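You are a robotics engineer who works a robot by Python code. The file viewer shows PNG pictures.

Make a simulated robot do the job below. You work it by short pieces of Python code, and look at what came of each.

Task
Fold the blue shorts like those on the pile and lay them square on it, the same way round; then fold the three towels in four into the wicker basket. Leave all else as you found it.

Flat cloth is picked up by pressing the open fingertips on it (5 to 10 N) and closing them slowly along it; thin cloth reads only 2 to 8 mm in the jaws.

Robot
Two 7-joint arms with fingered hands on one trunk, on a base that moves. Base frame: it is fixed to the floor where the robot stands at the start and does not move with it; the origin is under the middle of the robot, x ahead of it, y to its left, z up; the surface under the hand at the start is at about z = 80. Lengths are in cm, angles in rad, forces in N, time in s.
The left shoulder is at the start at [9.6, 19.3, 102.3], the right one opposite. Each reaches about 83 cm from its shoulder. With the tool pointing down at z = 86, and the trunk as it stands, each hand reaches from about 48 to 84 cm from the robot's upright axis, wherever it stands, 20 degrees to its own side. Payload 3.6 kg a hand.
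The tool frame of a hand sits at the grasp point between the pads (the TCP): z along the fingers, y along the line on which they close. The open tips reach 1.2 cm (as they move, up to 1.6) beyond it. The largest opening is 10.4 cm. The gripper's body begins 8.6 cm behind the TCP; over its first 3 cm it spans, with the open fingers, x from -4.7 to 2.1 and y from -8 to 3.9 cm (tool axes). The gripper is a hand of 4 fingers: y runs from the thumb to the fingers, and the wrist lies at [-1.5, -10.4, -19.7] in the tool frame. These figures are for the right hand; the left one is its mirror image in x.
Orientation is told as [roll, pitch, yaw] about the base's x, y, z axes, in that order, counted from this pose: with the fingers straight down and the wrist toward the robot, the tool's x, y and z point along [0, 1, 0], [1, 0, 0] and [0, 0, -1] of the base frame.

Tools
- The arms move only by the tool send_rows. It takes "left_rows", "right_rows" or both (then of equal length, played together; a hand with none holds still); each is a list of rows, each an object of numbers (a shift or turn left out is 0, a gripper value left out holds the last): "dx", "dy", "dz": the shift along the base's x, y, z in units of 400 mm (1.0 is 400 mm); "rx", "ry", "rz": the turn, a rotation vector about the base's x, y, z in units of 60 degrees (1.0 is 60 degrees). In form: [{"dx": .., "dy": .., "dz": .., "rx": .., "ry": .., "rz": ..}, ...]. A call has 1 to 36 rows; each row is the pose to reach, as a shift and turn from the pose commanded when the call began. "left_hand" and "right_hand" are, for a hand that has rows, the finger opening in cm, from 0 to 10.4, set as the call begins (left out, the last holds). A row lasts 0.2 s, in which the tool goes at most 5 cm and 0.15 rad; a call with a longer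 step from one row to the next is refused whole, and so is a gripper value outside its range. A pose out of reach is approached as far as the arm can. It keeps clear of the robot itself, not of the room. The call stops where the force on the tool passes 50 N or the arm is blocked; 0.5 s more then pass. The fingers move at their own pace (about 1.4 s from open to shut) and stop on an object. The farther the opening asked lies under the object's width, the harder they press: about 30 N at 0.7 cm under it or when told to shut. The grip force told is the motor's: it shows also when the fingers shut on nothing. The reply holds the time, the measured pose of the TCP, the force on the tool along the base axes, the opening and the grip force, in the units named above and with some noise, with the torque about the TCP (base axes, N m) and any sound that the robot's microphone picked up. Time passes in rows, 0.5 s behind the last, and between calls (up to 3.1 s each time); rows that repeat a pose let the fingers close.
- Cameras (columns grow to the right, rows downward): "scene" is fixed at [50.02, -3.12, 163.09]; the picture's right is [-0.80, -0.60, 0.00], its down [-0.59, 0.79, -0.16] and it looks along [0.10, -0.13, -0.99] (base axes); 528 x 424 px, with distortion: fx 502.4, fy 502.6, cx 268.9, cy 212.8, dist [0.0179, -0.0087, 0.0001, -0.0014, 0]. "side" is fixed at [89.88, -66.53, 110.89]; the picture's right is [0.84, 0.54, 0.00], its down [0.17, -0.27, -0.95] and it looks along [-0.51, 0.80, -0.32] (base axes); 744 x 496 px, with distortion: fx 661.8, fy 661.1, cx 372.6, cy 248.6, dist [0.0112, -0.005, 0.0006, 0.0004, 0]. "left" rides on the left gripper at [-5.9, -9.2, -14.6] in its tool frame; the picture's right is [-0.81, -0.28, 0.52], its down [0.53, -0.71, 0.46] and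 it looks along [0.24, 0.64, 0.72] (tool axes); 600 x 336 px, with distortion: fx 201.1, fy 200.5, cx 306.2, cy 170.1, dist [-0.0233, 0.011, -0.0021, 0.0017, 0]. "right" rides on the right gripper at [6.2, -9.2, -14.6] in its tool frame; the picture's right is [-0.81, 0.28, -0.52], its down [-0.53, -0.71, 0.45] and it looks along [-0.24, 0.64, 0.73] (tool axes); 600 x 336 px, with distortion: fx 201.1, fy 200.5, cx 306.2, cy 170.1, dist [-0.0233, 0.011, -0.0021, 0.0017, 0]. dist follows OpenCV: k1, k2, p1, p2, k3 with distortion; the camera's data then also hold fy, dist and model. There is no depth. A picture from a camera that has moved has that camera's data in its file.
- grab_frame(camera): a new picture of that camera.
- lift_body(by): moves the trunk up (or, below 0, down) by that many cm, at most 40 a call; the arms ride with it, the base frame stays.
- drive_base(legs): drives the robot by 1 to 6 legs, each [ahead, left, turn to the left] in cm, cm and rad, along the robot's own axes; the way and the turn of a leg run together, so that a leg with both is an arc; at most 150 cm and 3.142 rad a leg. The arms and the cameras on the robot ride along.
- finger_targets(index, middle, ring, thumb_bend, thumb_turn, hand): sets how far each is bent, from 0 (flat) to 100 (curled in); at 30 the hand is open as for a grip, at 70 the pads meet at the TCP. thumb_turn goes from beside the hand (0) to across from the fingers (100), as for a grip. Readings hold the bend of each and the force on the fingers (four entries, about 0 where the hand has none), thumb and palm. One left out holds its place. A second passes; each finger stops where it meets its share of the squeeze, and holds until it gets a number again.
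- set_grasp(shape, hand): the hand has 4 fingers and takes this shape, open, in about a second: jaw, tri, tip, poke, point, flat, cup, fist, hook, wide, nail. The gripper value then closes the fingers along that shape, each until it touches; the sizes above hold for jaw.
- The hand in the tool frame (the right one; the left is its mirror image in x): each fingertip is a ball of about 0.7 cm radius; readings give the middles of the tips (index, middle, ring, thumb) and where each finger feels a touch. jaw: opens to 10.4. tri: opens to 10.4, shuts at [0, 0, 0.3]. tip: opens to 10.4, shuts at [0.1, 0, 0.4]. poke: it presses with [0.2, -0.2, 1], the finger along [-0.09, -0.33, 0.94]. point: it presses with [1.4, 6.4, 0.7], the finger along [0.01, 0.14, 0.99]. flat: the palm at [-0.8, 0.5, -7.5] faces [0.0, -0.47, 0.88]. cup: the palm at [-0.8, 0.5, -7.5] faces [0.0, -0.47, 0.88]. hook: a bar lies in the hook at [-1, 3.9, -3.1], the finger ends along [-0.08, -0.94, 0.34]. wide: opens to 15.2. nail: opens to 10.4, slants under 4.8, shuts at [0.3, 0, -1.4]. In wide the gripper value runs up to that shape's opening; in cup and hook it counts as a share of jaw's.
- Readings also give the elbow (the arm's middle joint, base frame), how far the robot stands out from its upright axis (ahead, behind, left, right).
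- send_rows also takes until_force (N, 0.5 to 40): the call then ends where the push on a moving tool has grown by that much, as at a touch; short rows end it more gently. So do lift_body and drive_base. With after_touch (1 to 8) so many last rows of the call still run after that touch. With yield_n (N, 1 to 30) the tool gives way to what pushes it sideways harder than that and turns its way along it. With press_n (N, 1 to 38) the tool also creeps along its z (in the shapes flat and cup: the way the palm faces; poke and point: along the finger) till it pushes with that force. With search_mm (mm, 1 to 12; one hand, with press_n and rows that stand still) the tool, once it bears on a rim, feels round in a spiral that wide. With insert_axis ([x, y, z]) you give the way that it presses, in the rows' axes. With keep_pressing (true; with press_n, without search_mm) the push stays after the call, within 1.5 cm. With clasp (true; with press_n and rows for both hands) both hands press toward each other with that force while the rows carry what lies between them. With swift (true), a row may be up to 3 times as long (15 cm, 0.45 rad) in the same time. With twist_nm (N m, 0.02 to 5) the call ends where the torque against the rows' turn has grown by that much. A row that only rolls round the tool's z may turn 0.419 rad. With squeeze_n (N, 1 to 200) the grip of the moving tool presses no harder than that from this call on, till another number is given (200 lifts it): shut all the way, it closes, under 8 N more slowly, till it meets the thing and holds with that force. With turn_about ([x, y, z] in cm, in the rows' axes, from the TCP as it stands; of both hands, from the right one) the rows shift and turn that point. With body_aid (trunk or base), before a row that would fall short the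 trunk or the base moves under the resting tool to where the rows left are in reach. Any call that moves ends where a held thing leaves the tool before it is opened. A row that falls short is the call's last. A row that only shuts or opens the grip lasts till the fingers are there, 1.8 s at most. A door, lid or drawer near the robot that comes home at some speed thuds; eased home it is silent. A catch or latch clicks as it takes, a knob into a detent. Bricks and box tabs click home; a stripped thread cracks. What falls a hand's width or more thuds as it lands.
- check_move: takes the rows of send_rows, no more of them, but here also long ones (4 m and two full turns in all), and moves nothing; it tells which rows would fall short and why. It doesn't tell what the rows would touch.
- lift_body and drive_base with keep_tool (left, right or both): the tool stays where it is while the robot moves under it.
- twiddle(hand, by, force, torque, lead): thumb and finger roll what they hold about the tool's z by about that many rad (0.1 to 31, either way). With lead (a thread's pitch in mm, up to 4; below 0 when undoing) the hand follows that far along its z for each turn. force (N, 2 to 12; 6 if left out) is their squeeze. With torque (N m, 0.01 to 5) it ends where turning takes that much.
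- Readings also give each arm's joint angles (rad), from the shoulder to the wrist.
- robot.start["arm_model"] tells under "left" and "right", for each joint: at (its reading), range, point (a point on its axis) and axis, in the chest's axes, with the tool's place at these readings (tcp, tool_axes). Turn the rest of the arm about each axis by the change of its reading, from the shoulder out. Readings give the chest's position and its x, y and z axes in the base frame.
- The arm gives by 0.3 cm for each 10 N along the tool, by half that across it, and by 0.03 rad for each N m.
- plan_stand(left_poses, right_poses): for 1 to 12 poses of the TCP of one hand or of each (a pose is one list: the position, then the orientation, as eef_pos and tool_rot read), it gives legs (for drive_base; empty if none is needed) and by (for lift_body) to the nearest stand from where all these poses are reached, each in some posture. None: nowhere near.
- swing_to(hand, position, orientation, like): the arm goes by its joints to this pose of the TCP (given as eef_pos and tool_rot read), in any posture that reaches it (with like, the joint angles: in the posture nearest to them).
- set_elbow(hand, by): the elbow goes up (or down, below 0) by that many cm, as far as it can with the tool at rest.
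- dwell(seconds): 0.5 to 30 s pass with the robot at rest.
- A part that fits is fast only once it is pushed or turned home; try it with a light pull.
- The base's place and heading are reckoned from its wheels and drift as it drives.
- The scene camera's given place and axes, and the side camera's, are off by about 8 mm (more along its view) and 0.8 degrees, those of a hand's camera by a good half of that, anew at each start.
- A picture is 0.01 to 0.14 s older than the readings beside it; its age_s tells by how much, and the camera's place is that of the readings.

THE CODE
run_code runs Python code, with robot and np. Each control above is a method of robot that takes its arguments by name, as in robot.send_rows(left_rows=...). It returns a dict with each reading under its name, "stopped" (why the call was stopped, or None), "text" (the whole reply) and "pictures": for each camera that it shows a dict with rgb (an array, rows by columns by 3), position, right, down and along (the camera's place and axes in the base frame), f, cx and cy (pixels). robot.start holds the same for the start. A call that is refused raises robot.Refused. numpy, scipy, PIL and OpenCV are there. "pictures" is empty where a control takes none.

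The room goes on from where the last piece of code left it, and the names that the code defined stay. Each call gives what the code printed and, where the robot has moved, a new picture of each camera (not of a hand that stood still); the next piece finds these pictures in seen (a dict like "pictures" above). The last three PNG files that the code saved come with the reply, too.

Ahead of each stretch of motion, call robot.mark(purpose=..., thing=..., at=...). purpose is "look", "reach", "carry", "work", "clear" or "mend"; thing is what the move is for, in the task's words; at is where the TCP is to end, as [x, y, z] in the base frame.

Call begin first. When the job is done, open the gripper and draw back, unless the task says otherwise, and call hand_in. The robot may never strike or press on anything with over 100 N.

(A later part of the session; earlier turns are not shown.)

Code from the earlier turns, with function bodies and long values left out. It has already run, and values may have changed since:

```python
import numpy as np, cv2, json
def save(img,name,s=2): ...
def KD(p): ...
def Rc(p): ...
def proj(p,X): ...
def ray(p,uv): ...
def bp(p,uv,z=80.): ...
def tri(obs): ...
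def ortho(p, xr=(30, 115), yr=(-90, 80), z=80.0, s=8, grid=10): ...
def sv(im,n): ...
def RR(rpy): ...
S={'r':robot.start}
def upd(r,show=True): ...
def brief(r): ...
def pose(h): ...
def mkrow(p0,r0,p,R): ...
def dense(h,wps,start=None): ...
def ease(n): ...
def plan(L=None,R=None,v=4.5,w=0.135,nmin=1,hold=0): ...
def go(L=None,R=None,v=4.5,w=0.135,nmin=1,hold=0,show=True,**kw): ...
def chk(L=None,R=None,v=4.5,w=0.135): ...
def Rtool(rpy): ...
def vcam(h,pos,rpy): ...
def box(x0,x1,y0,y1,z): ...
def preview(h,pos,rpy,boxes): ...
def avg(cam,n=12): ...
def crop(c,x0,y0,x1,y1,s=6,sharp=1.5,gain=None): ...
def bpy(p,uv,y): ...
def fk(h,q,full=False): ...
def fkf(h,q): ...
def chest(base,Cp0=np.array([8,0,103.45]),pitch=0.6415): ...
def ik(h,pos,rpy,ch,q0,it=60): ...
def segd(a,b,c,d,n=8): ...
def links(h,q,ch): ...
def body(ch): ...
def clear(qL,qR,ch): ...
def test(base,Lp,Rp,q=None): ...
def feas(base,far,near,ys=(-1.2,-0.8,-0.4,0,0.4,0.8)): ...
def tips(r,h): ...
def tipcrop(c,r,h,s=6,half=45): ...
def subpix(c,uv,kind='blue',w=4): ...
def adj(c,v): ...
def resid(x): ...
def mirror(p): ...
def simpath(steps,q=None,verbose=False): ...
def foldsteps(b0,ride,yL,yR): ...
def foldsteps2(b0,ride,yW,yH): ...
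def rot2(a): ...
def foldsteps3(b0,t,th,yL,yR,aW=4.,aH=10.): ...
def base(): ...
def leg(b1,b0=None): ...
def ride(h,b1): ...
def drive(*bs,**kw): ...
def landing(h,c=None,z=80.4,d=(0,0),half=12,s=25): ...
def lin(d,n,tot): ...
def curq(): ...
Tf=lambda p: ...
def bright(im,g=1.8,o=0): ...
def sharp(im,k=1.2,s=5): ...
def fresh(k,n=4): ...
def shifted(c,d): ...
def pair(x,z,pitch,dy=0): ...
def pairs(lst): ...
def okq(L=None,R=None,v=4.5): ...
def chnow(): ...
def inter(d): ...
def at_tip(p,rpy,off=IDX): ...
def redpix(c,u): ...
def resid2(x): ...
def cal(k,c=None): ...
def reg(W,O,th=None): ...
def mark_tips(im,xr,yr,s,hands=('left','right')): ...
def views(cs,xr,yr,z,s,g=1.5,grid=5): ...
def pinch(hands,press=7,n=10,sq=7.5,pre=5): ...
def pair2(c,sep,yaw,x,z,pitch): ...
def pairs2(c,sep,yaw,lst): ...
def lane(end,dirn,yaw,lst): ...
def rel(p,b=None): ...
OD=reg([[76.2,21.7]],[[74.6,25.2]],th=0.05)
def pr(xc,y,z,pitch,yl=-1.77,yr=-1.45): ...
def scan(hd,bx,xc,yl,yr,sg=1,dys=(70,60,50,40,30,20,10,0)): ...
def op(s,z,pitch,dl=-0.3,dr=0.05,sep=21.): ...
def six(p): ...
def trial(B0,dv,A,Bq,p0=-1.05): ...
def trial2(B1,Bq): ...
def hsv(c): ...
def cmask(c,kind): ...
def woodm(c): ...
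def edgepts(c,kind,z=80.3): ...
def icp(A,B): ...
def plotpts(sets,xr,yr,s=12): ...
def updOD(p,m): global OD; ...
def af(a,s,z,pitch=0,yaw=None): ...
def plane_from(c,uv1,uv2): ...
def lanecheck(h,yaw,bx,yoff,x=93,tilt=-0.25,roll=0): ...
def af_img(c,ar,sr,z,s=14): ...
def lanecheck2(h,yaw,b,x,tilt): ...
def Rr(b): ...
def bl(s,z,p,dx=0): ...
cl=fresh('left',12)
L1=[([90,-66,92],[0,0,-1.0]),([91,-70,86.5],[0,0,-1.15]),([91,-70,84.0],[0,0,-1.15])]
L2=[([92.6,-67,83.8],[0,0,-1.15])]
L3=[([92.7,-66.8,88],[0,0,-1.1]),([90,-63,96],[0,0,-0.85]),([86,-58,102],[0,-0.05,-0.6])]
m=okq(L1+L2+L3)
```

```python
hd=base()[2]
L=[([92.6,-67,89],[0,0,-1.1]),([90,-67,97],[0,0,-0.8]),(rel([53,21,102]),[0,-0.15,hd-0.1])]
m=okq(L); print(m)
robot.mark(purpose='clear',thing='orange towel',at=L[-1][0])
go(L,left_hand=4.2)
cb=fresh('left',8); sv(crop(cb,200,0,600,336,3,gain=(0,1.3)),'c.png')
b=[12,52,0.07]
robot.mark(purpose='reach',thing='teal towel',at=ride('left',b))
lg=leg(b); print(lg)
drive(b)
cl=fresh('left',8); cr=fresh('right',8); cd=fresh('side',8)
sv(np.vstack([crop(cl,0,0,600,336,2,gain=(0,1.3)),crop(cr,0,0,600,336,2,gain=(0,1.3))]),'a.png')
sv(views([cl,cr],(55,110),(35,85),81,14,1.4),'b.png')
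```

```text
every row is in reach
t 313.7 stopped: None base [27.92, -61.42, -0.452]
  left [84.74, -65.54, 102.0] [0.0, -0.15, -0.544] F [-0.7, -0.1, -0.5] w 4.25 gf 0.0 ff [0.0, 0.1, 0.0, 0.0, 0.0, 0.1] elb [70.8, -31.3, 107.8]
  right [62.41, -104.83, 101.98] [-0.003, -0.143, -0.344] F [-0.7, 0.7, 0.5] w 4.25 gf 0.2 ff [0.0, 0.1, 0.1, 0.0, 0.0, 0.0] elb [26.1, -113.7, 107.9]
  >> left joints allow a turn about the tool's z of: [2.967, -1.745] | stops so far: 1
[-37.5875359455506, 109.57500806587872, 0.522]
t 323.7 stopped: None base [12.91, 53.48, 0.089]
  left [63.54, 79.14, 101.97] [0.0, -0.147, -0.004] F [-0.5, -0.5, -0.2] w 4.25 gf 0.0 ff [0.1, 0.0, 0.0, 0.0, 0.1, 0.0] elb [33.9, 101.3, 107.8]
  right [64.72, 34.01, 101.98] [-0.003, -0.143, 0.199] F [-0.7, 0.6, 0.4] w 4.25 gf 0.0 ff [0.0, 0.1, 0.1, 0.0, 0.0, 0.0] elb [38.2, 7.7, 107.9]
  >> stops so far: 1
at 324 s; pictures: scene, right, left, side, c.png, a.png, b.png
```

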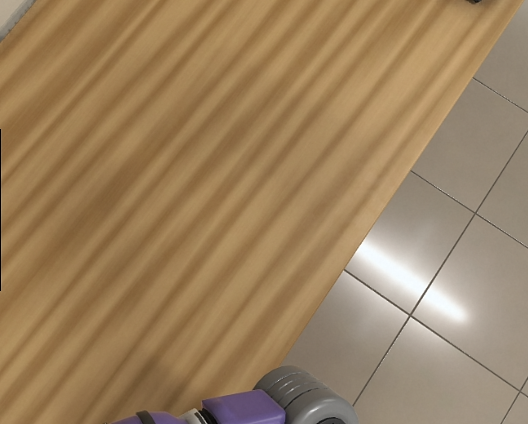

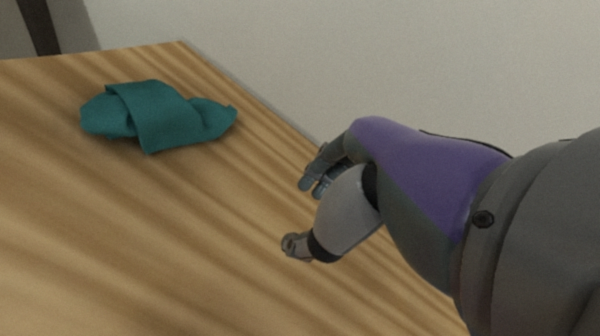

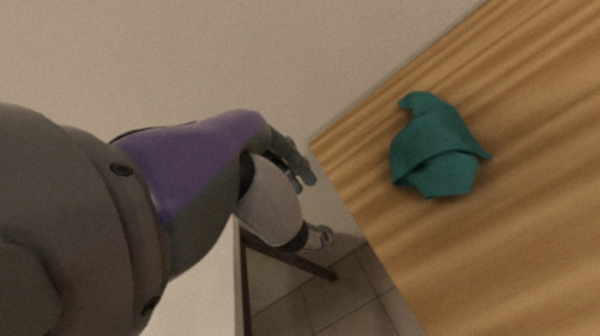

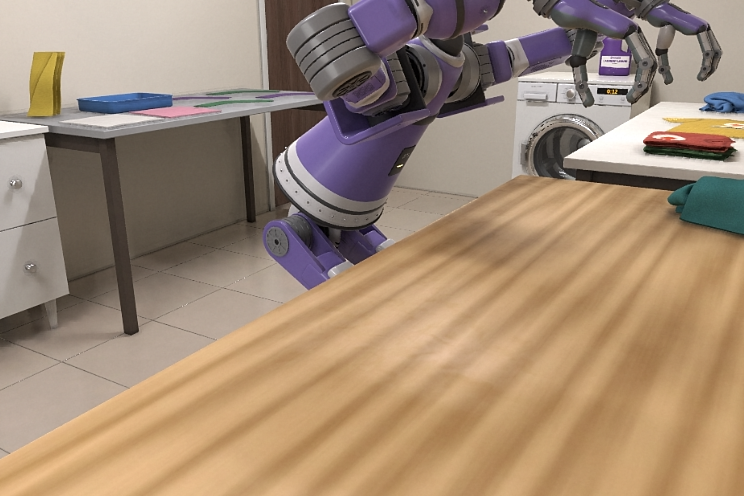

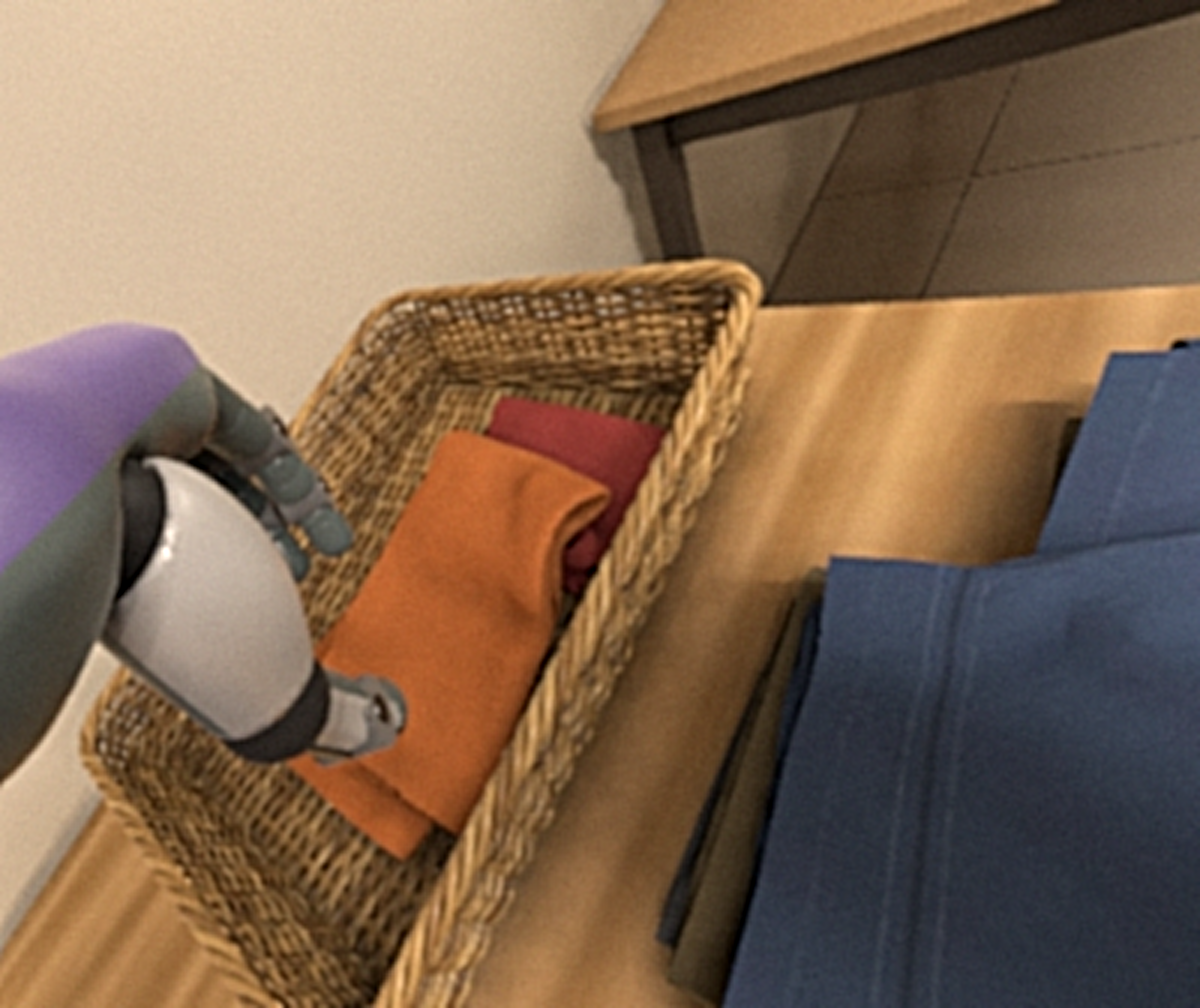

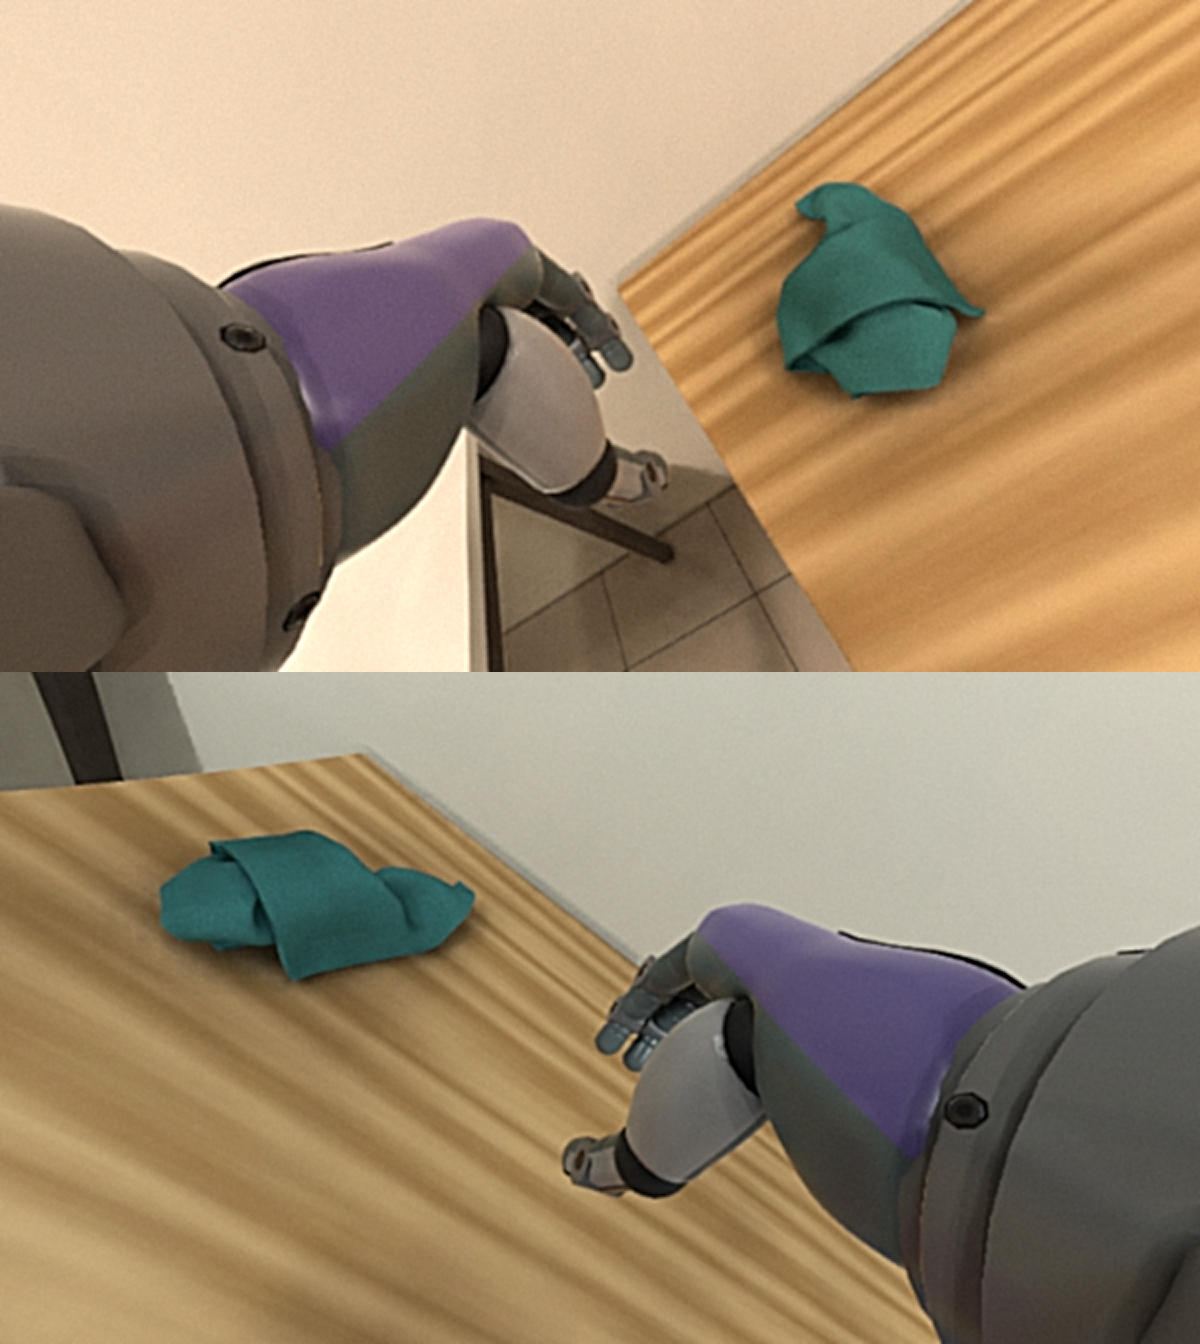

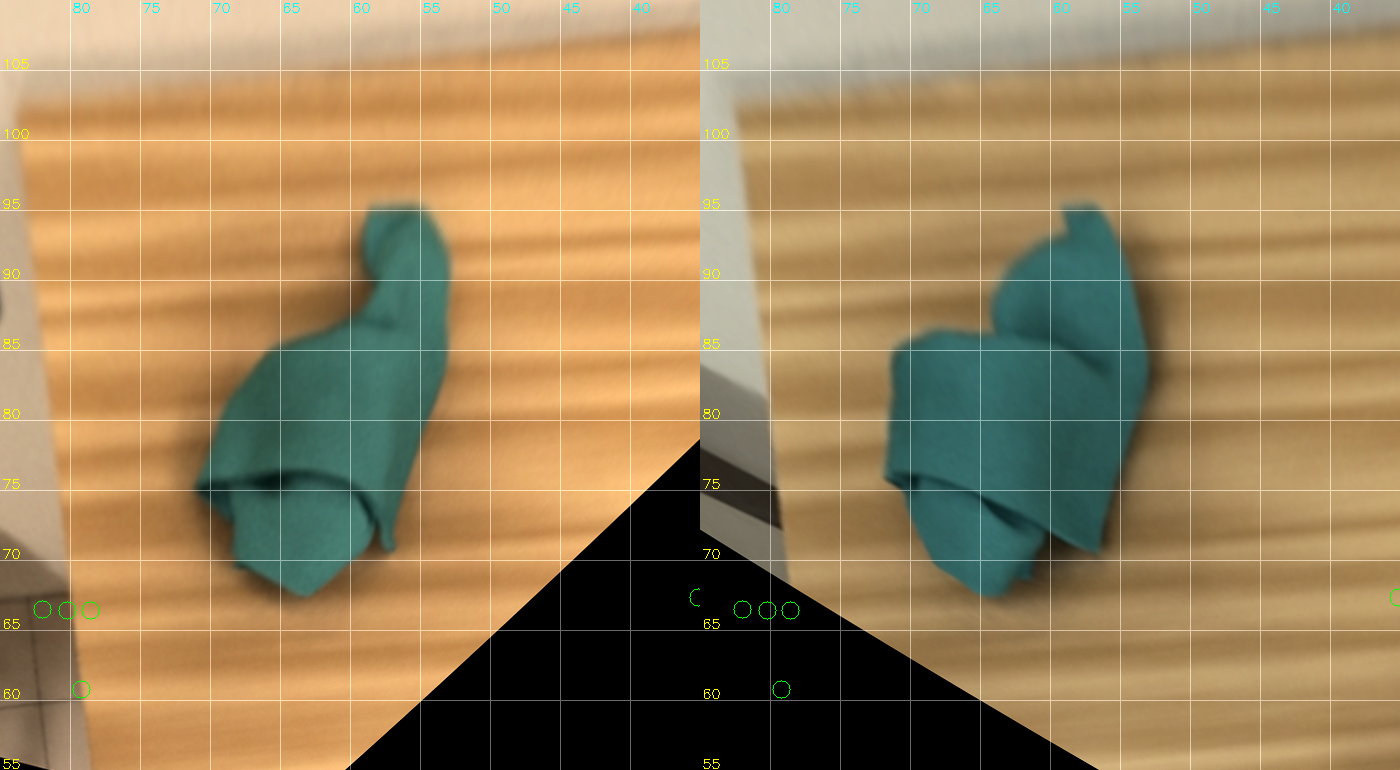

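```python
cl=fresh('left',16); cr=fresh('right',16); cd=fresh('side',16)
sv(crop(cl,380,82,500,206,10,2.0,gain=(10,2.2)),'a.png')
sv(crop(cr,70,68,246,164,8,2.0,gain=(10,2.2)),'b.png')
sv(crop(cd,655,165,744,245,12,1.5,gain=(10,1.8)),'c.png')
print(tri([(cl,(492,157)),(cr,(146,154))]))
print(tri([(cl,(393,184)),(cr,(105,86))]))
print(tri([(cl,(398,103)),(cr,(229,105))]))
```

```text
(array([70.77408417, 56.79582549, 80.5779863 ]), [array([0.1, 0.1]), array([ 0.1, -0. ])])
(array([75.17601629, 71.06740969, 81.34631659]), [array([-0.7, -1. ]), array([-1.1,  0.8])])
(array([94.52602619, 58.80299758, 81.02947156]), [array([-0.3, -0.4]), array([-0.3,  0.4])])
at 324 s; pictures: a.png, b.png, c.png
```

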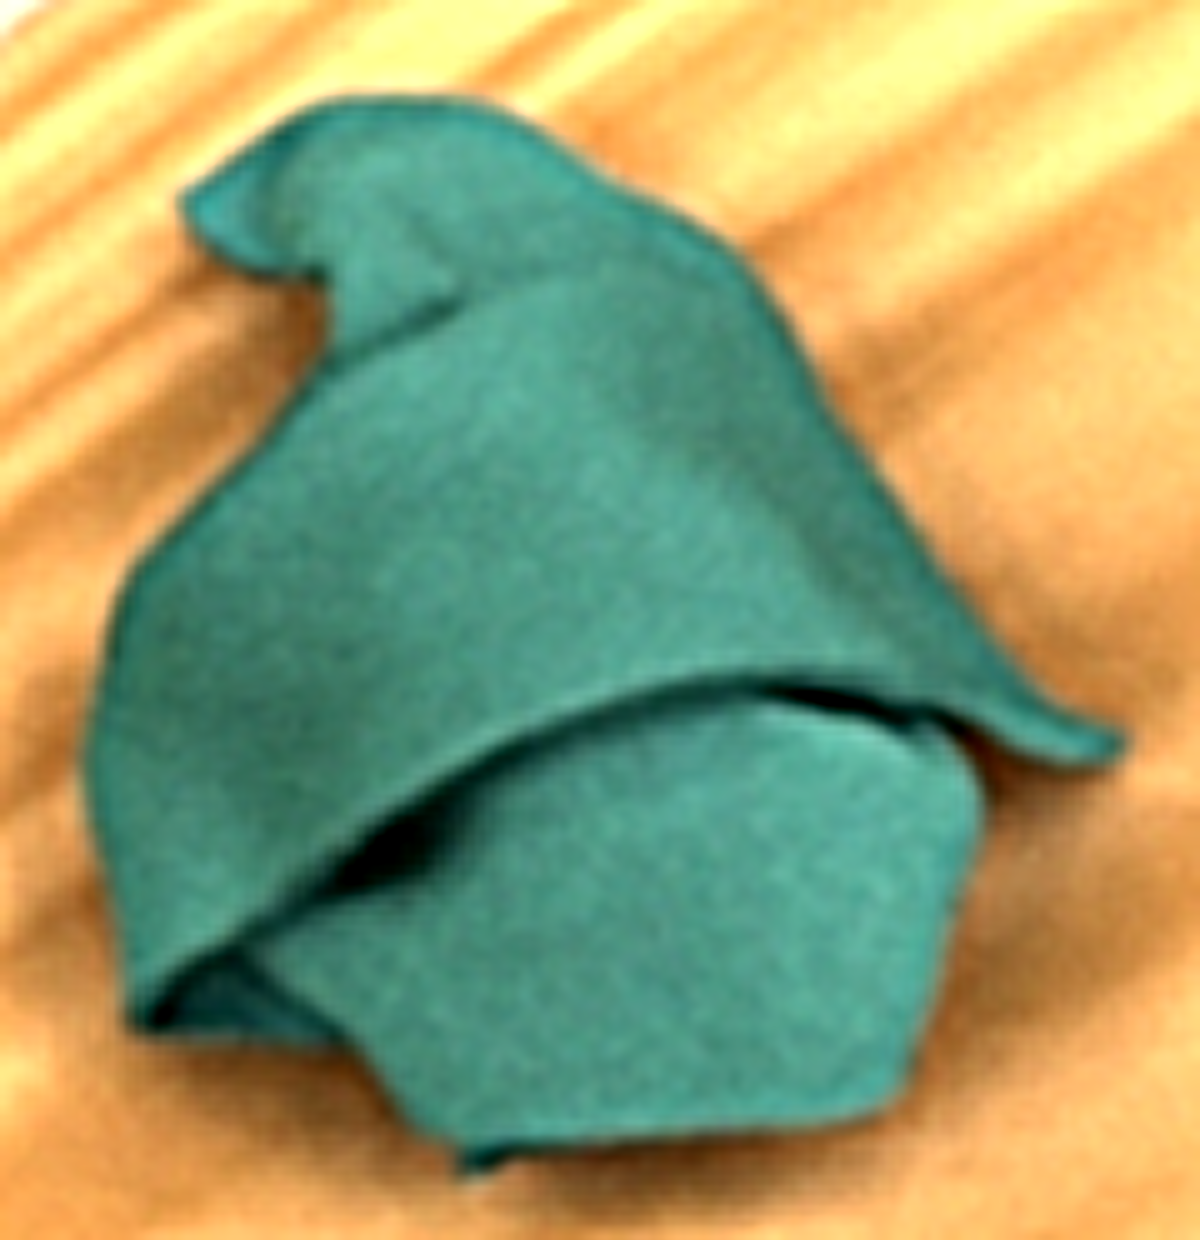

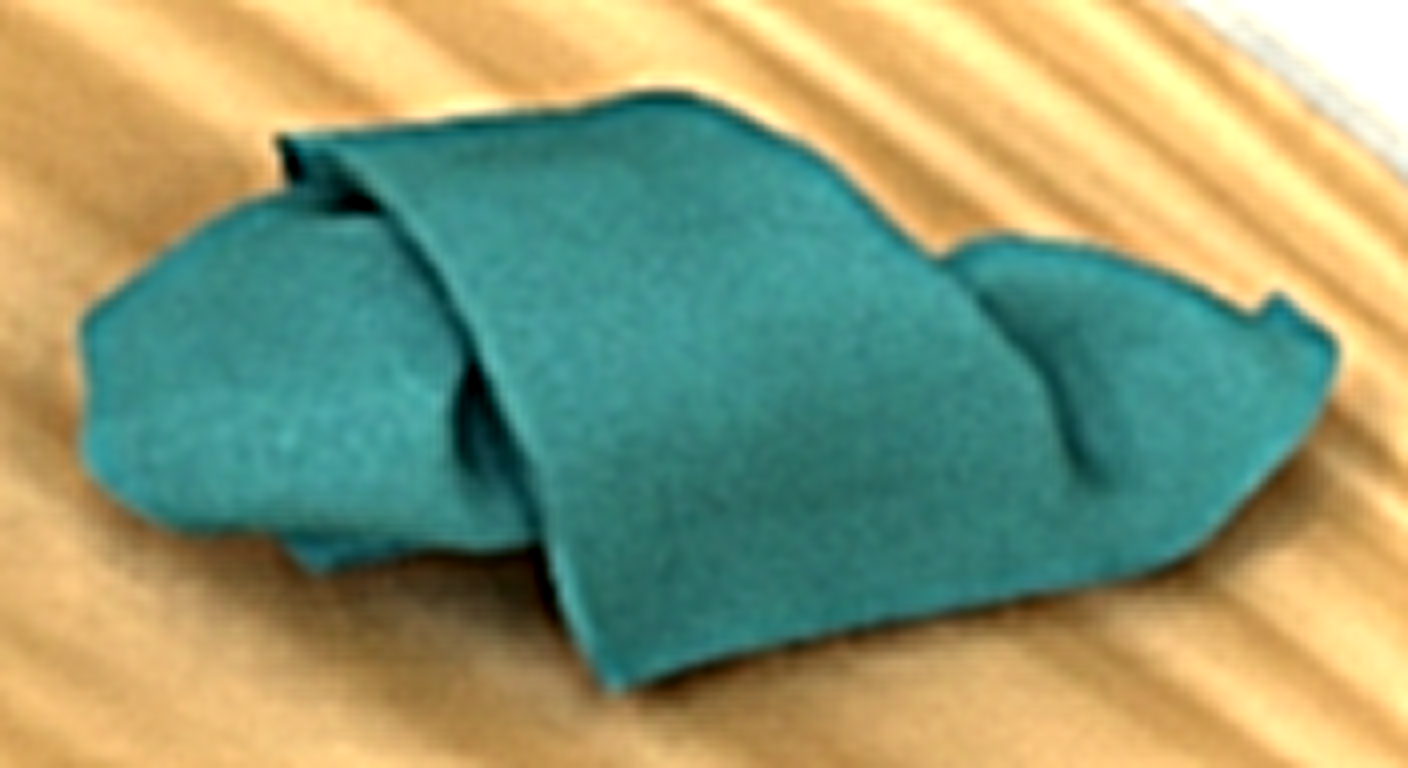

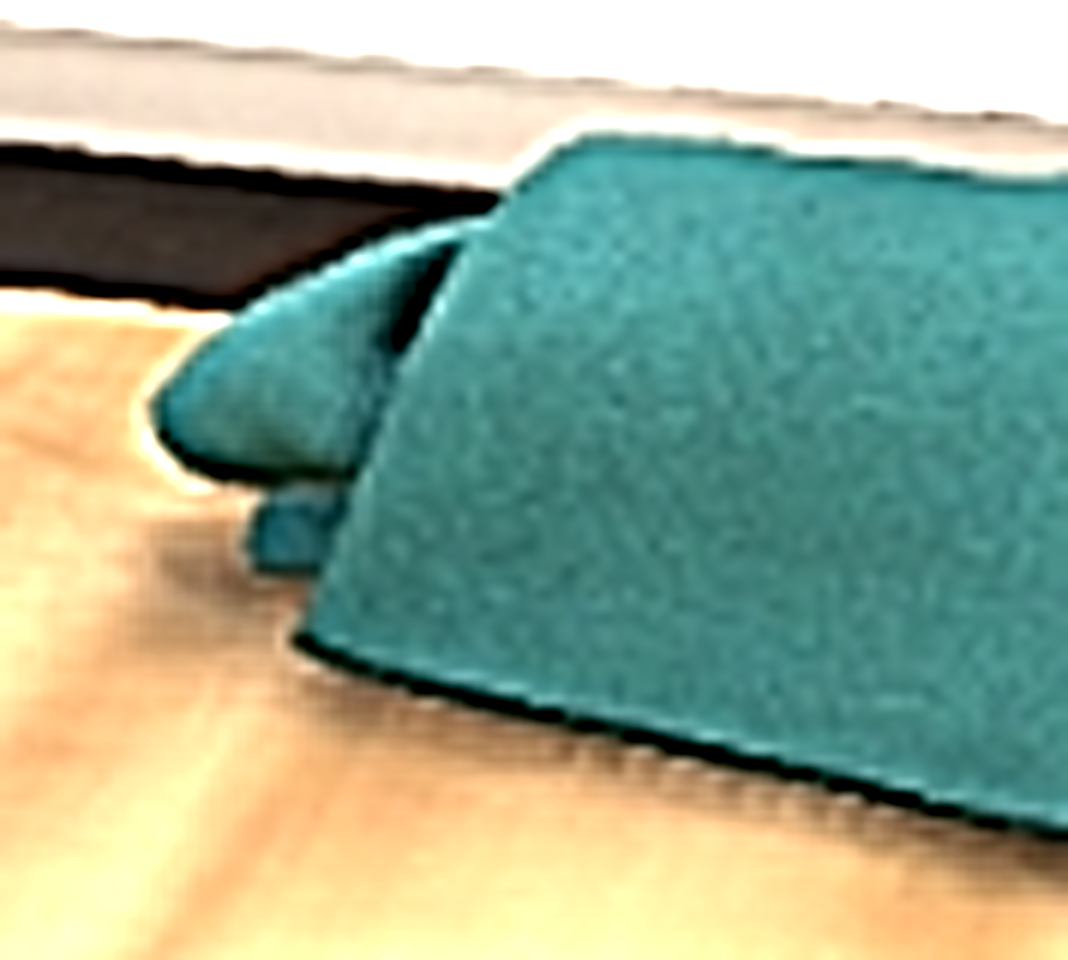

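```python
def densify(P_,n=200):
    P_=np.array(P_,float); d=np.r_[0,np.cumsum(np.linalg.norm(np.diff(P_,axis=0),axis=1))]; t=np.linspace(0,d[-1],n)
    return np.c_[np.interp(t,d,P_[:,0]),np.interp(t,d,P_[:,1])]
def curve3(c1,P1,c2,P2):
    D=densify(P2); out=[]
    for uv in P1:
        best=None
        for w in D:
            X,e=tri([(c1,np.array(uv,float)),(c2,w)]); s=np.linalg.norm(proj(c1,X)[0]-uv)
            if X[2]>79.5 and X[2]<92 and(best is None or s<best[0]): best=(s,X)
        out.append(best); print(np.round(uv,1),None if best is None else (best[1].round(1),round(best[0],2)))
    return out
fl=lambda P_:[(380+(x+.5)/10-.5,82+(y+.5)/10-.5) for x,y in P_]
fr=lambda P_:[(70+(x+.5)/8-.5,68+(y+.5)/8-.5) for x,y in P_]
print('long edge')
_=curve3(cl,fl([(1120,745),(1070,762),(1000,735),(930,700),(850,675),(760,668),(650,685),(500,750),(350,860),(230,940),(150,1000)]),cr,fr([(610,685),(570,610),(545,540),(525,450),(480,350),(440,270),(390,205),(320,150),(285,140)]))
print('short edge')
_=curve3(cr,fr([(610,685),(700,660),(850,625),(1000,598),(1150,570),(1210,535),(1280,465),(1335,360),(1280,298)]),cl,fl([(1120,740),(1040,700),(940,580),(830,410),(750,270),(690,215),(610,180),(500,105),(420,97),(330,100),(260,145),(188,205)]))
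print('body'); 
print(tri([(cl,np.array(fl([(900,1095)])[0])),(cr,np.array(fr([(90,465)])[0]))]))
print(tri([(cl,np.array(fl([(440,1140)])[0])),(cr,np.array(fr([(82,325)])[0]))]))
print(bp(cr,fr([(315,572),(530,548)]),80.6),bp(cr,fr([(530,548)]),82))
# far corner in left view on plane z=80.8
print(bp(cl,fl([(188,205),(250,270),(325,275),(335,350),(310,105),(265,190)]),80.9).round(1))
```

```text
long edge
[491.6 156. ] (array([70.7, 57. , 81.1]), np.float64(0.02))
[486.6 157.8] (array([71. , 57.5, 80.8]), np.float64(0.02))
[479.6 155. ] (array([71. , 58.5, 82.6]), np.float64(0.05))
[472.6 151.6] (array([71.2, 59.4, 84. ]), np.float64(0.03))
[464.6 149. ] (array([71.4, 60.3, 85.3]), np.float64(0.03))
[455.6 148.4] (array([71.6, 61.4, 86.3]), np.float64(0.04))
[444.6 150. ] (array([72. , 62.7, 86.8]), np.float64(0.02))
[429.6 156.6] (array([72.7, 64.7, 86.2]), np.float64(0.01))
[414.6 167.6] (array([72.8, 67.2, 85.5]), np.float64(0.01))
[402.6 175.6] (array([76.7, 68.6, 79.6]), np.float64(0.02))
[394.6 181.6] (array([75. , 70.6, 82. ]), np.float64(0.94))
short edge
[145.8 153.2] (array([70.8, 56.8, 80.9]), np.float64(0.55))
[157.1 150.1] (array([72.7, 56.7, 80.4]), np.float64(0.08))
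[175.8 145.7] (array([75.8, 55.8, 80.4]), np.float64(0.03))
[194.6 142.3] (array([79.2, 54.7, 80.4]), np.float64(0.07))
[213.3 138.8] (array([83. , 53.3, 80.5]), np.float64(0.03))
[220.8 134.4] (array([84.9, 53.1, 81.1]), np.float64(0.08))
[229.6 125.7] (array([88.1, 53.5, 81.8]), np.float64(0.06))
[236.4 112.6] (array([92.6, 55.3, 82.5]), np.float64(0.03))
[229.6 104.8] (array([92.3, 57.5, 83.2]), np.float64(0.12))
body
(array([66.67362288, 63.4642362 , 82.98220609]), [array([-0.4, -0.5]), array([-0.6,  0.4])])
(array([69.95681526, 68.25605979, 80.99455964]), [array([1.1, 1.4]), array([ 1.8, -1. ])])
[[68.83730016 61.71348481 80.6       ]
 [72.11022052 60.52650389 80.6       ]] [[71.32784222 59.60467992 82.        ]]
[[94.7 58.6 80.9]
 [91.4 58.9 80.9]
 [89.8 58.  80.9]
 [87.6 59.2 80.9]
 [95.3 55.  80.9]
 [93.5 57.2 80.9]]
at 324 s; pictures: none, as the robot has not moved
```

```python
OD_old=OD.copy()
Aside=bp(cd,[(655+300/12,165+638/12)],80.6)[0]; print('A side',Aside)
tc=bp(cl,[(309,146)],80)[0]; tc2=bp(cr,[(180,41)],80)[0]; print(tc,tc2)
e1=bp(cl,[(427,335)],80)[0]; e2=bp(cr,[(1,60)],80)[0]; print('left end',e1,e2,np.arctan2(*(tc-e1)[1::-1]),np.arctan2(*(tc2-e2)[1::-1]))
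nl=bp(cd,[(521,176)],80)[0]; l2=bp(cd,[(668,190)],80)[0]; n2=bp(cd,[(1,459)],80)[0]; print('side: near-left',nl,l2,n2,np.arctan2(*(l2-nl)[1::-1]),np.arctan2(*(nl-n2)[1::-1])-np.pi/2)
q0=curq()
def test(B,Lp,Rp):
    B=np.array(B); ch=chest(B); b0=base(); q=dict(q0); o=[]
    st={h:np.r_[ride(h,B),pose(h)[1]+[0,0,B[2]-b0[2]]] for h in('left','right')}
    for t in(.25,.5,.75,1):
        e=[];els=[]
        for h,p in(('left',Lp),('right',Rp)):
            pp=st[h]+(np.array(p)-st[h])*t; q[h],e_,el=ik(h,pp[:3],pp[3:],ch,q[h],60); e.append(e_); els.append(el.round())
    print(B,np.round(e,1),np.round(clear(q['left'],q['right'],ch),1),els,q['left'].round(1),q['right'].round(1))
for B in[(25,15,0.93),(25,22,0.93),(25,22,0.75),(25,28,0.75)]:
    for yr in(1.5,1.9): test(B,[73.5,57.5,81.5,0.3,0,0],[92,56.5,81.5,0,0,yr])
```

```text
A side [69.88175696 55.96617348 80.6       ]
[102.3542039   84.06692346  80.        ] [103.38746571  83.46390372  80.        ]
left end [54.3213674  78.48024293 80.        ] [68.75386854 79.70724828 80.        ] 0.11578935126792293 0.10804611731393286
side: near-left [33.85345089 73.38821482 80.        ] [62.77508688 78.42524917 80.        ] [ 43.60741896 -42.02765538  80.        ] 0.17243192787605857 0.08431115655271437
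[25.   15.    0.93] [0.  9.4] [ 6.2 16.3] [array([ 35.,  59., 102.]), array([ 77.,  15., 104.])] [ 2.2  0.1 -1.6  1.3  1.1 -1.   0.4] [ 2.6  0.8 -2.2  1.3 -1.5  0.6 -3. ]
[25.   15.    0.93] [ 0.  14.9] [ 1.6 16.3] [array([ 35.,  59., 102.]), array([ 75.,  18., 112.])] [ 2.2  0.1 -1.6  1.3  1.1 -1.   0.4] [ 2.7  0.7 -2.6  1.5 -1.6  0.2 -3. ]
[25.   22.    0.93] [0.  8.5] [ 5.3 13.9] [array([ 36.,  64., 102.]), array([ 77.,  16., 106.])] [ 2.2 -0.  -1.6  1.4  1.  -1.1  0.6] [ 2.7  1.  -2.4  1.5 -1.5  0.5 -3. ]
[25.   22.    0.93] [ 0.  14.5] [ 1.4 13.9] [array([ 36.,  64., 102.]), array([ 76.,  20., 111.])] [ 2.2 -0.  -1.6  1.4  1.  -1.1  0.6] [ 2.8  0.9 -2.6  1.7 -1.7  0.3 -3. ]
[25.   22.    0.75] [0.  9.9] [ 6.4 16.3] [array([ 38.,  68., 102.]), array([ 76.,  15., 104.])] [ 2.2  0.3 -1.6  1.6  0.9 -1.2  0.7] [ 2.6  0.7 -2.2  1.4 -1.5  0.6 -3. ]
[25.   22.    0.75] [ 0.  15.1] [ 1.5 16.3] [array([ 38.,  68., 102.]), array([ 74.,  20., 113.])] [ 2.2  0.3 -1.6  1.6  0.9 -1.2  0.7] [ 2.7  0.6 -2.6  1.6 -1.6  0.1 -3. ]
[25.   28.    0.75] [0.  9.2] [ 5.4 13.7] [array([ 41.,  71., 103.]), array([ 76.,  17., 106.])] [ 2.2  0.2 -1.6  1.7  0.9 -1.2  0.8] [ 2.7  0.9 -2.3  1.5 -1.5  0.5 -3. ]
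[25.   28.    0.75] [ 0.  14.8] [ 1.2 13.7] [array([ 41.,  71., 103.]), array([ 75.,  21., 113.])] [ 2.2  0.2 -1.6  1.7  0.9 -1.2  0.8] [ 2.8  0.7 -2.6  1.7 -1.7  0.2 -3. ]
at 324 s; pictures: none, as the robot has not moved
```

```python
OD=reg([rot2(-OD_old[2])@(Aside[:2]-OD_old[:2])],[[70.8,56.8]],0.105); print(OD)
qf=q0['right'].copy(); print(qf); qf[4]+=np.pi; qf[5]*=-1; qf[6]+=np.pi; print(qf)
def run(steps,q):
    q={h:v.copy() for h,v in q.items()}; prev=None
    for B,Lp,Rp in steps:
        cur=np.r_[B,Lp,Rp].astype(float)
        for t in((1,1) if prev is None else(.33,.66,1)):
            x=cur if prev is None else prev+(cur-prev)*t
            ch=chest(x[:3]); e=[];els=[]
            for h,p in(('left',x[3:9]),('right',x[9:])):
                q[h],e_,el=ik(h,p[:3],p[3:],ch,q[h],60); e.append(e_); els.append(el.round().tolist())
        prev=cur
        print(np.round(B,1),np.round(Lp[:3]),np.round(e,1),np.round(clear(q['left'],q['right'],ch),1),els,q['left'].round(1),q['right'].round(1))
def pp(c,yaw,z,pitch,dl,dr,sep=23):
    n=np.array([-np.sin(yaw),np.cos(yaw)]); c=np.array(c)
    return [*(c+n*sep/2),z,0,pitch,yaw+dl],[*(c-n*sep/2),z,0,pitch,yaw+dr]
for B1 in[(25,18,0.9)]:
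  for qq in(qf,):
    run([(B1,[70,58,95,0,0,0.2],[88,53,97,0,0,1.3]),(B1,[73.5,57.5,81.5,0.3,0,0],[92,56.5,81.5,0,0,1.6]),(B1,[70,62,95,0,0,0.1],[92,57,95,0,0,1.4]),(B1,*pp((72,60),1.2,112,-0.3,-0.8,-0.3)),(B1,*pp((66,62),1.0,132,-0.8,-0.5,-0.3))],{'left':q0['left'],'right':qq})
run([((25,18,0.9),[70,58,95,0,0,0.2],[88,53,97,0,0,0.9]),((25,18,0.9),[73.5,57.5,81.5,0.3,0,0],[92,56.5,81.5,0,0,1.0]),((25,18,0.9),[73.5,57.5,81.5,0.3,0,0],[92,56.5,81.5,0,0,1.2])],q0)
```

```text
[ 0.46616092 -1.72495625  0.105     ]
[ 2.646  1.241 -1.4    2.157 -1.71   1.438 -2.311]
[ 2.646       1.241      -1.4         2.157       1.43159265 -1.438
  0.83059265]
[25.  18.   0.9] [70 58 95] [0. 0.] [10.6 13.4] [[32.0, 64.0, 108.0], [77.0, 17.0, 108.0]] [ 2.4  0.2 -1.4  1.4  1.4 -1.2  0.5] [ 2.5  0.9 -1.5  1.3  1.6 -1.2  0. ]
[25.  18.   0.9] [74. 58. 82.] [0. 0.] [10.  15.7] [[36.0, 62.0, 103.0], [76.0, 23.0, 101.0]] [ 2.2  0.1 -1.6  1.4  1.  -1.   0.5] [ 2.1  0.7 -1.4  0.8  1.9 -1.1 -0.7]
[25.  18.   0.9] [70 62 95] [0. 0.] [13.9 15.7] [[31.0, 64.0, 108.0], [75.0, 24.0, 108.0]] [ 2.4  0.2 -1.4  1.3  1.5 -1.2  0.3] [ 2.4  0.6 -1.5  0.8  1.8 -1.2 -0.4]
[25.  18.   0.9] [ 61.  64. 112.] [0. 0.] [10.8 11.9] [[21.0, 66.0, 114.0], [74.0, 16.0, 115.0]] [ 2.6  0.5 -1.3  1.6  1.4 -1.3  0.7] [ 2.8  0.8 -1.6  1.5  1.3 -1.3  0.7]
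[25.  18.   0.9] [ 56.  68. 132.] [0. 0.] [10.  13.2] [[16.0, 64.0, 118.0], [70.0, 19.0, 121.0]] [ 2.8  0.6 -1.2  1.6  1.2 -1.1  0.7] [ 3.   0.6 -1.4  1.5  0.9 -1.5  1. ]
[25.  18.   0.9] [70 58 95] [0. 0.] [ 6.9 13.4] [[32.0, 64.0, 108.0], [77.0, 17.0, 108.0]] [ 2.4  0.2 -1.4  1.4  1.4 -1.2  0.5] [ 2.5  0.9 -1.5  1.4 -1.8  1.3 -2.6]
[25.  18.   0.9] [74. 58. 82.] [0. 0.] [ 4.6 15.7] [[36.0, 62.0, 103.0], [77.0, 20.0, 102.0]] [ 2.2  0.1 -1.6  1.4  1.  -1.   0.5] [ 2.2  0.8 -1.6  1.2 -1.8  0.9 -2.8]
[25.  18.   0.9] [74. 58. 82.] [0.  1.4] [ 4.9 15.7] [[36.0, 62.0, 103.0], [77.0, 20.0, 104.0]] [ 2.2  0.1 -1.6  1.4  1.  -1.   0.5] [ 2.3  0.8 -1.8  1.2 -1.6  0.8 -3. ]
at 324 s; pictures: none, as the robot has not moved
```

```python
cl_t,cr_t=cl,cr
b=[25,18,0.9]
robot.mark(purpose='reach',thing='teal towel',at=ride('right',b))
drive(b)
cl=fresh('left',12); cr=fresh('right',12)
sv(np.vstack([crop(cl,0,0,600,336,2,gain=(0,1.3)),crop(cr,0,0,600,336,2,gain=(0,1.3))]),'a.png')
sv(views([cl,cr],(55,110),(35,85),81,14,1.4),'b.png')
```

```text
t 327.9 stopped: None base [25.16, 17.23, 0.935]
  left [40.1, 72.26, 101.97] [0.0, -0.147, 0.834] F [-0.1, -0.8, -0.3] w 4.25 gf 0.1 ff [0.1, 0.1, 0.0, 0.0, 0.0, 0.0] elb [3.9, 65.0, 107.8]
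  right [74.47, 42.99, 101.98] [-0.003, -0.143, 1.039] F [-0.8, -0.3, 0.5] w 4.25 gf 0.1 ff [0.0, 0.0, 0.0, 0.1, 0.0, 0.1] elb [76.4, 5.7, 107.9]
  >> stops so far: 1
at 328 s; pictures: scene, right, left, side, a.png, b.png
```

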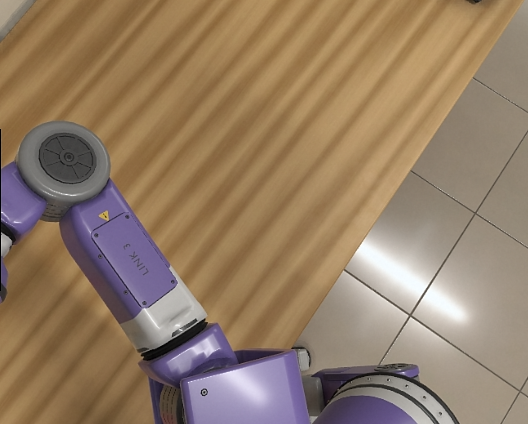

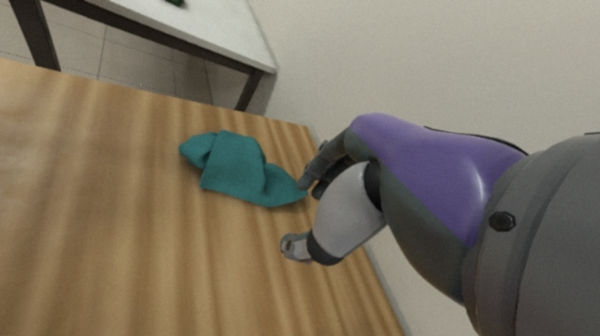

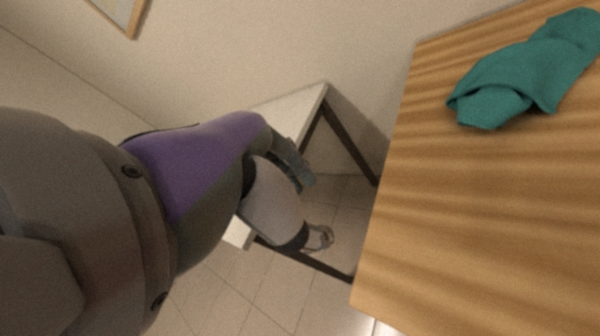

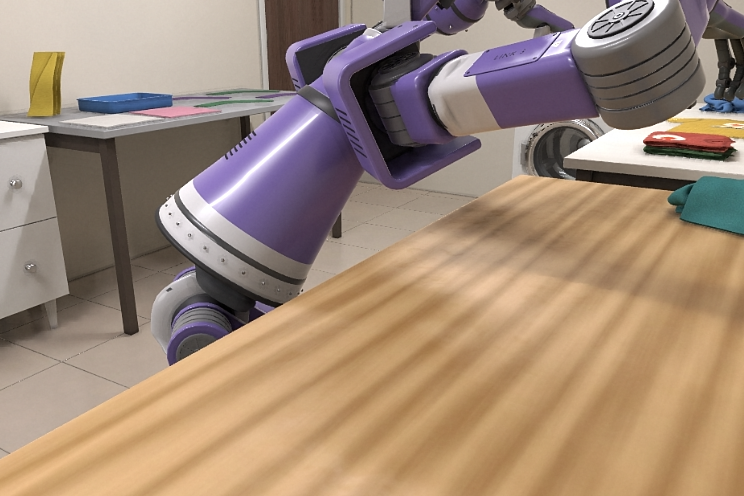

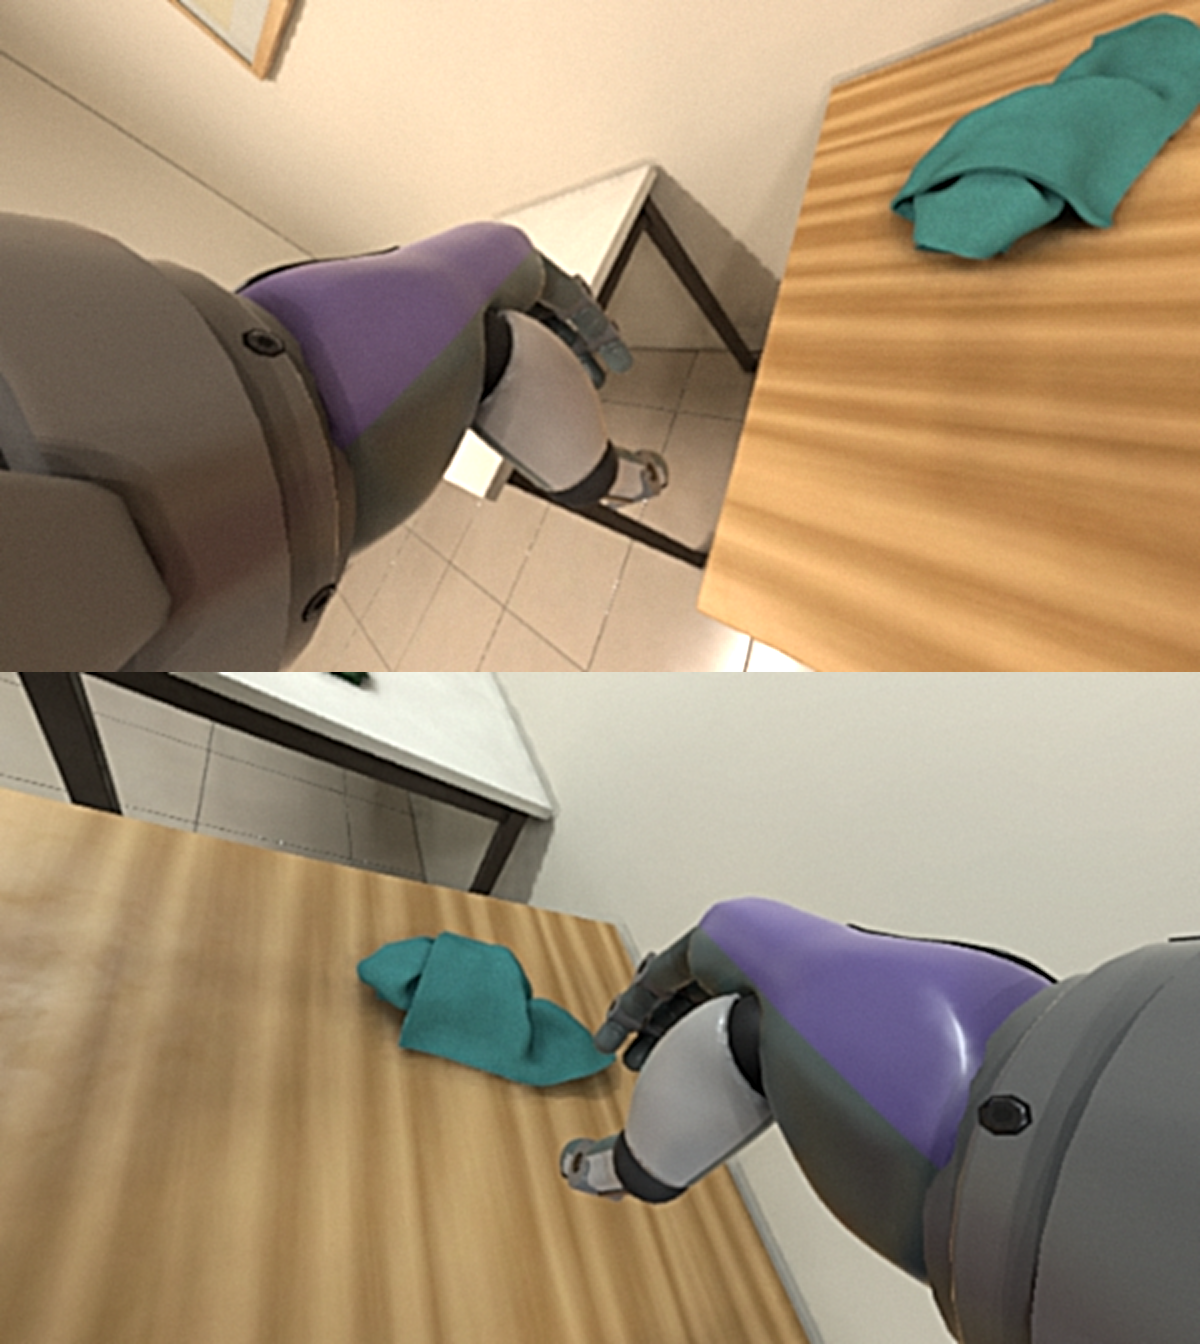

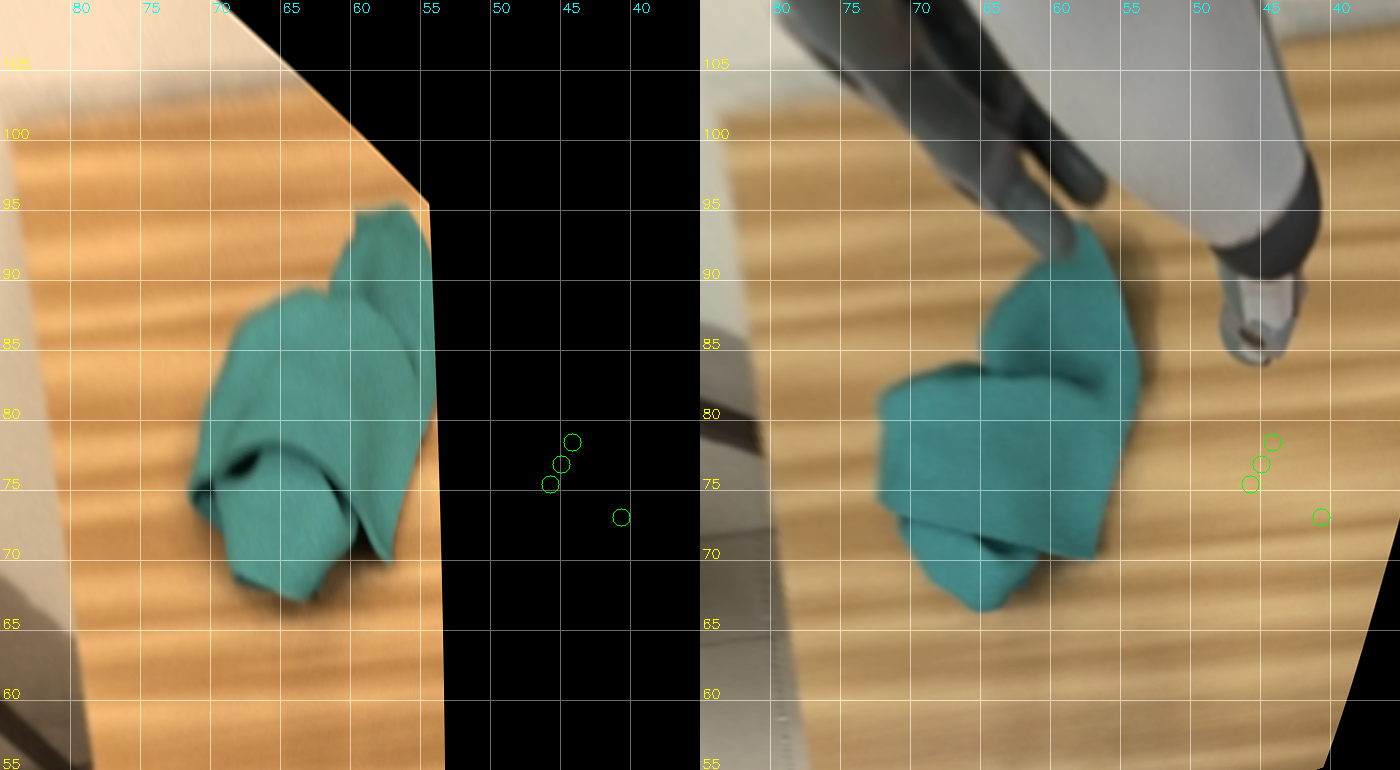

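```python
cl_u,cr_u=cl,cr
q0=curq(); qf=q0['right'].copy(); qf[4]+=np.pi; qf[5]*=-1; qf[6]+=np.pi
tp=[93,54.5,96]; 
qq,e,el=ik('right',tp,[0,0,1.6],chest(base()),qf,100); print(qq,e,el)
vc=vcam('right',tp,[0,0,1.6]); print(proj(vc,np.array([[94,59,81],[91.5,55.5,82],[84,53.5,80.5],[70.3,57,80.6]])))
robot.mark(purpose='reach',thing='teal towel',at=tp)
try:
    upd(robot.swing_to(hand='right',position=tp,orientation=[0,0,1.6],like=[float(x) for x in qq]))
    print(S['r']['right_joint angles'])
    cr=fresh('right',12)
    sv(crop(cr,100,60,400,300,4.5,gain=(0,1.7)),'a.png')
    sv(views([cr],(65,105),(45,80),81,22,1.5),'b.png')
except robot.Refused as ex: print('refused',ex)
```

```text
[ 2.42124237  0.66441555 -1.45147766  0.63552886  1.87564451 -1.34582232
 -0.68670642] 0.03607115928901099 [ 75.26760991  24.12374176 108.05292972]
[[271.88058139 217.84052831]
 [249.89545664 227.88055213]
 [190.93905025 216.18481773]
 [111.69417804 140.06084639]]
t 333.1 stopped: None base [25.18, 17.21, 0.935]
  left [40.08, 72.27, 101.96] [0.0, -0.147, 0.836] F [-0.1, -0.6, -0.4] w 4.25 gf 0.1 ff [0.0, 0.0, 0.1, 0.0, 0.1, 0.0] elb [3.9, 65.0, 107.8]
  right [93.01, 54.48, 96.02] [0.0, 0.002, 1.597] F [-0.6, -0.2, -0.8] w 4.25 gf 0.1 ff [0.0, 0.0, 0.1, 0.0, 0.0, 0.1] elb [75.7, 24.2, 107.1]
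  >> stops so far: 1
[2.374, 0.663, -1.293, 0.66, 1.744, -1.389, -0.658]
at 333 s; pictures: scene, right, side, a.png, b.png
```

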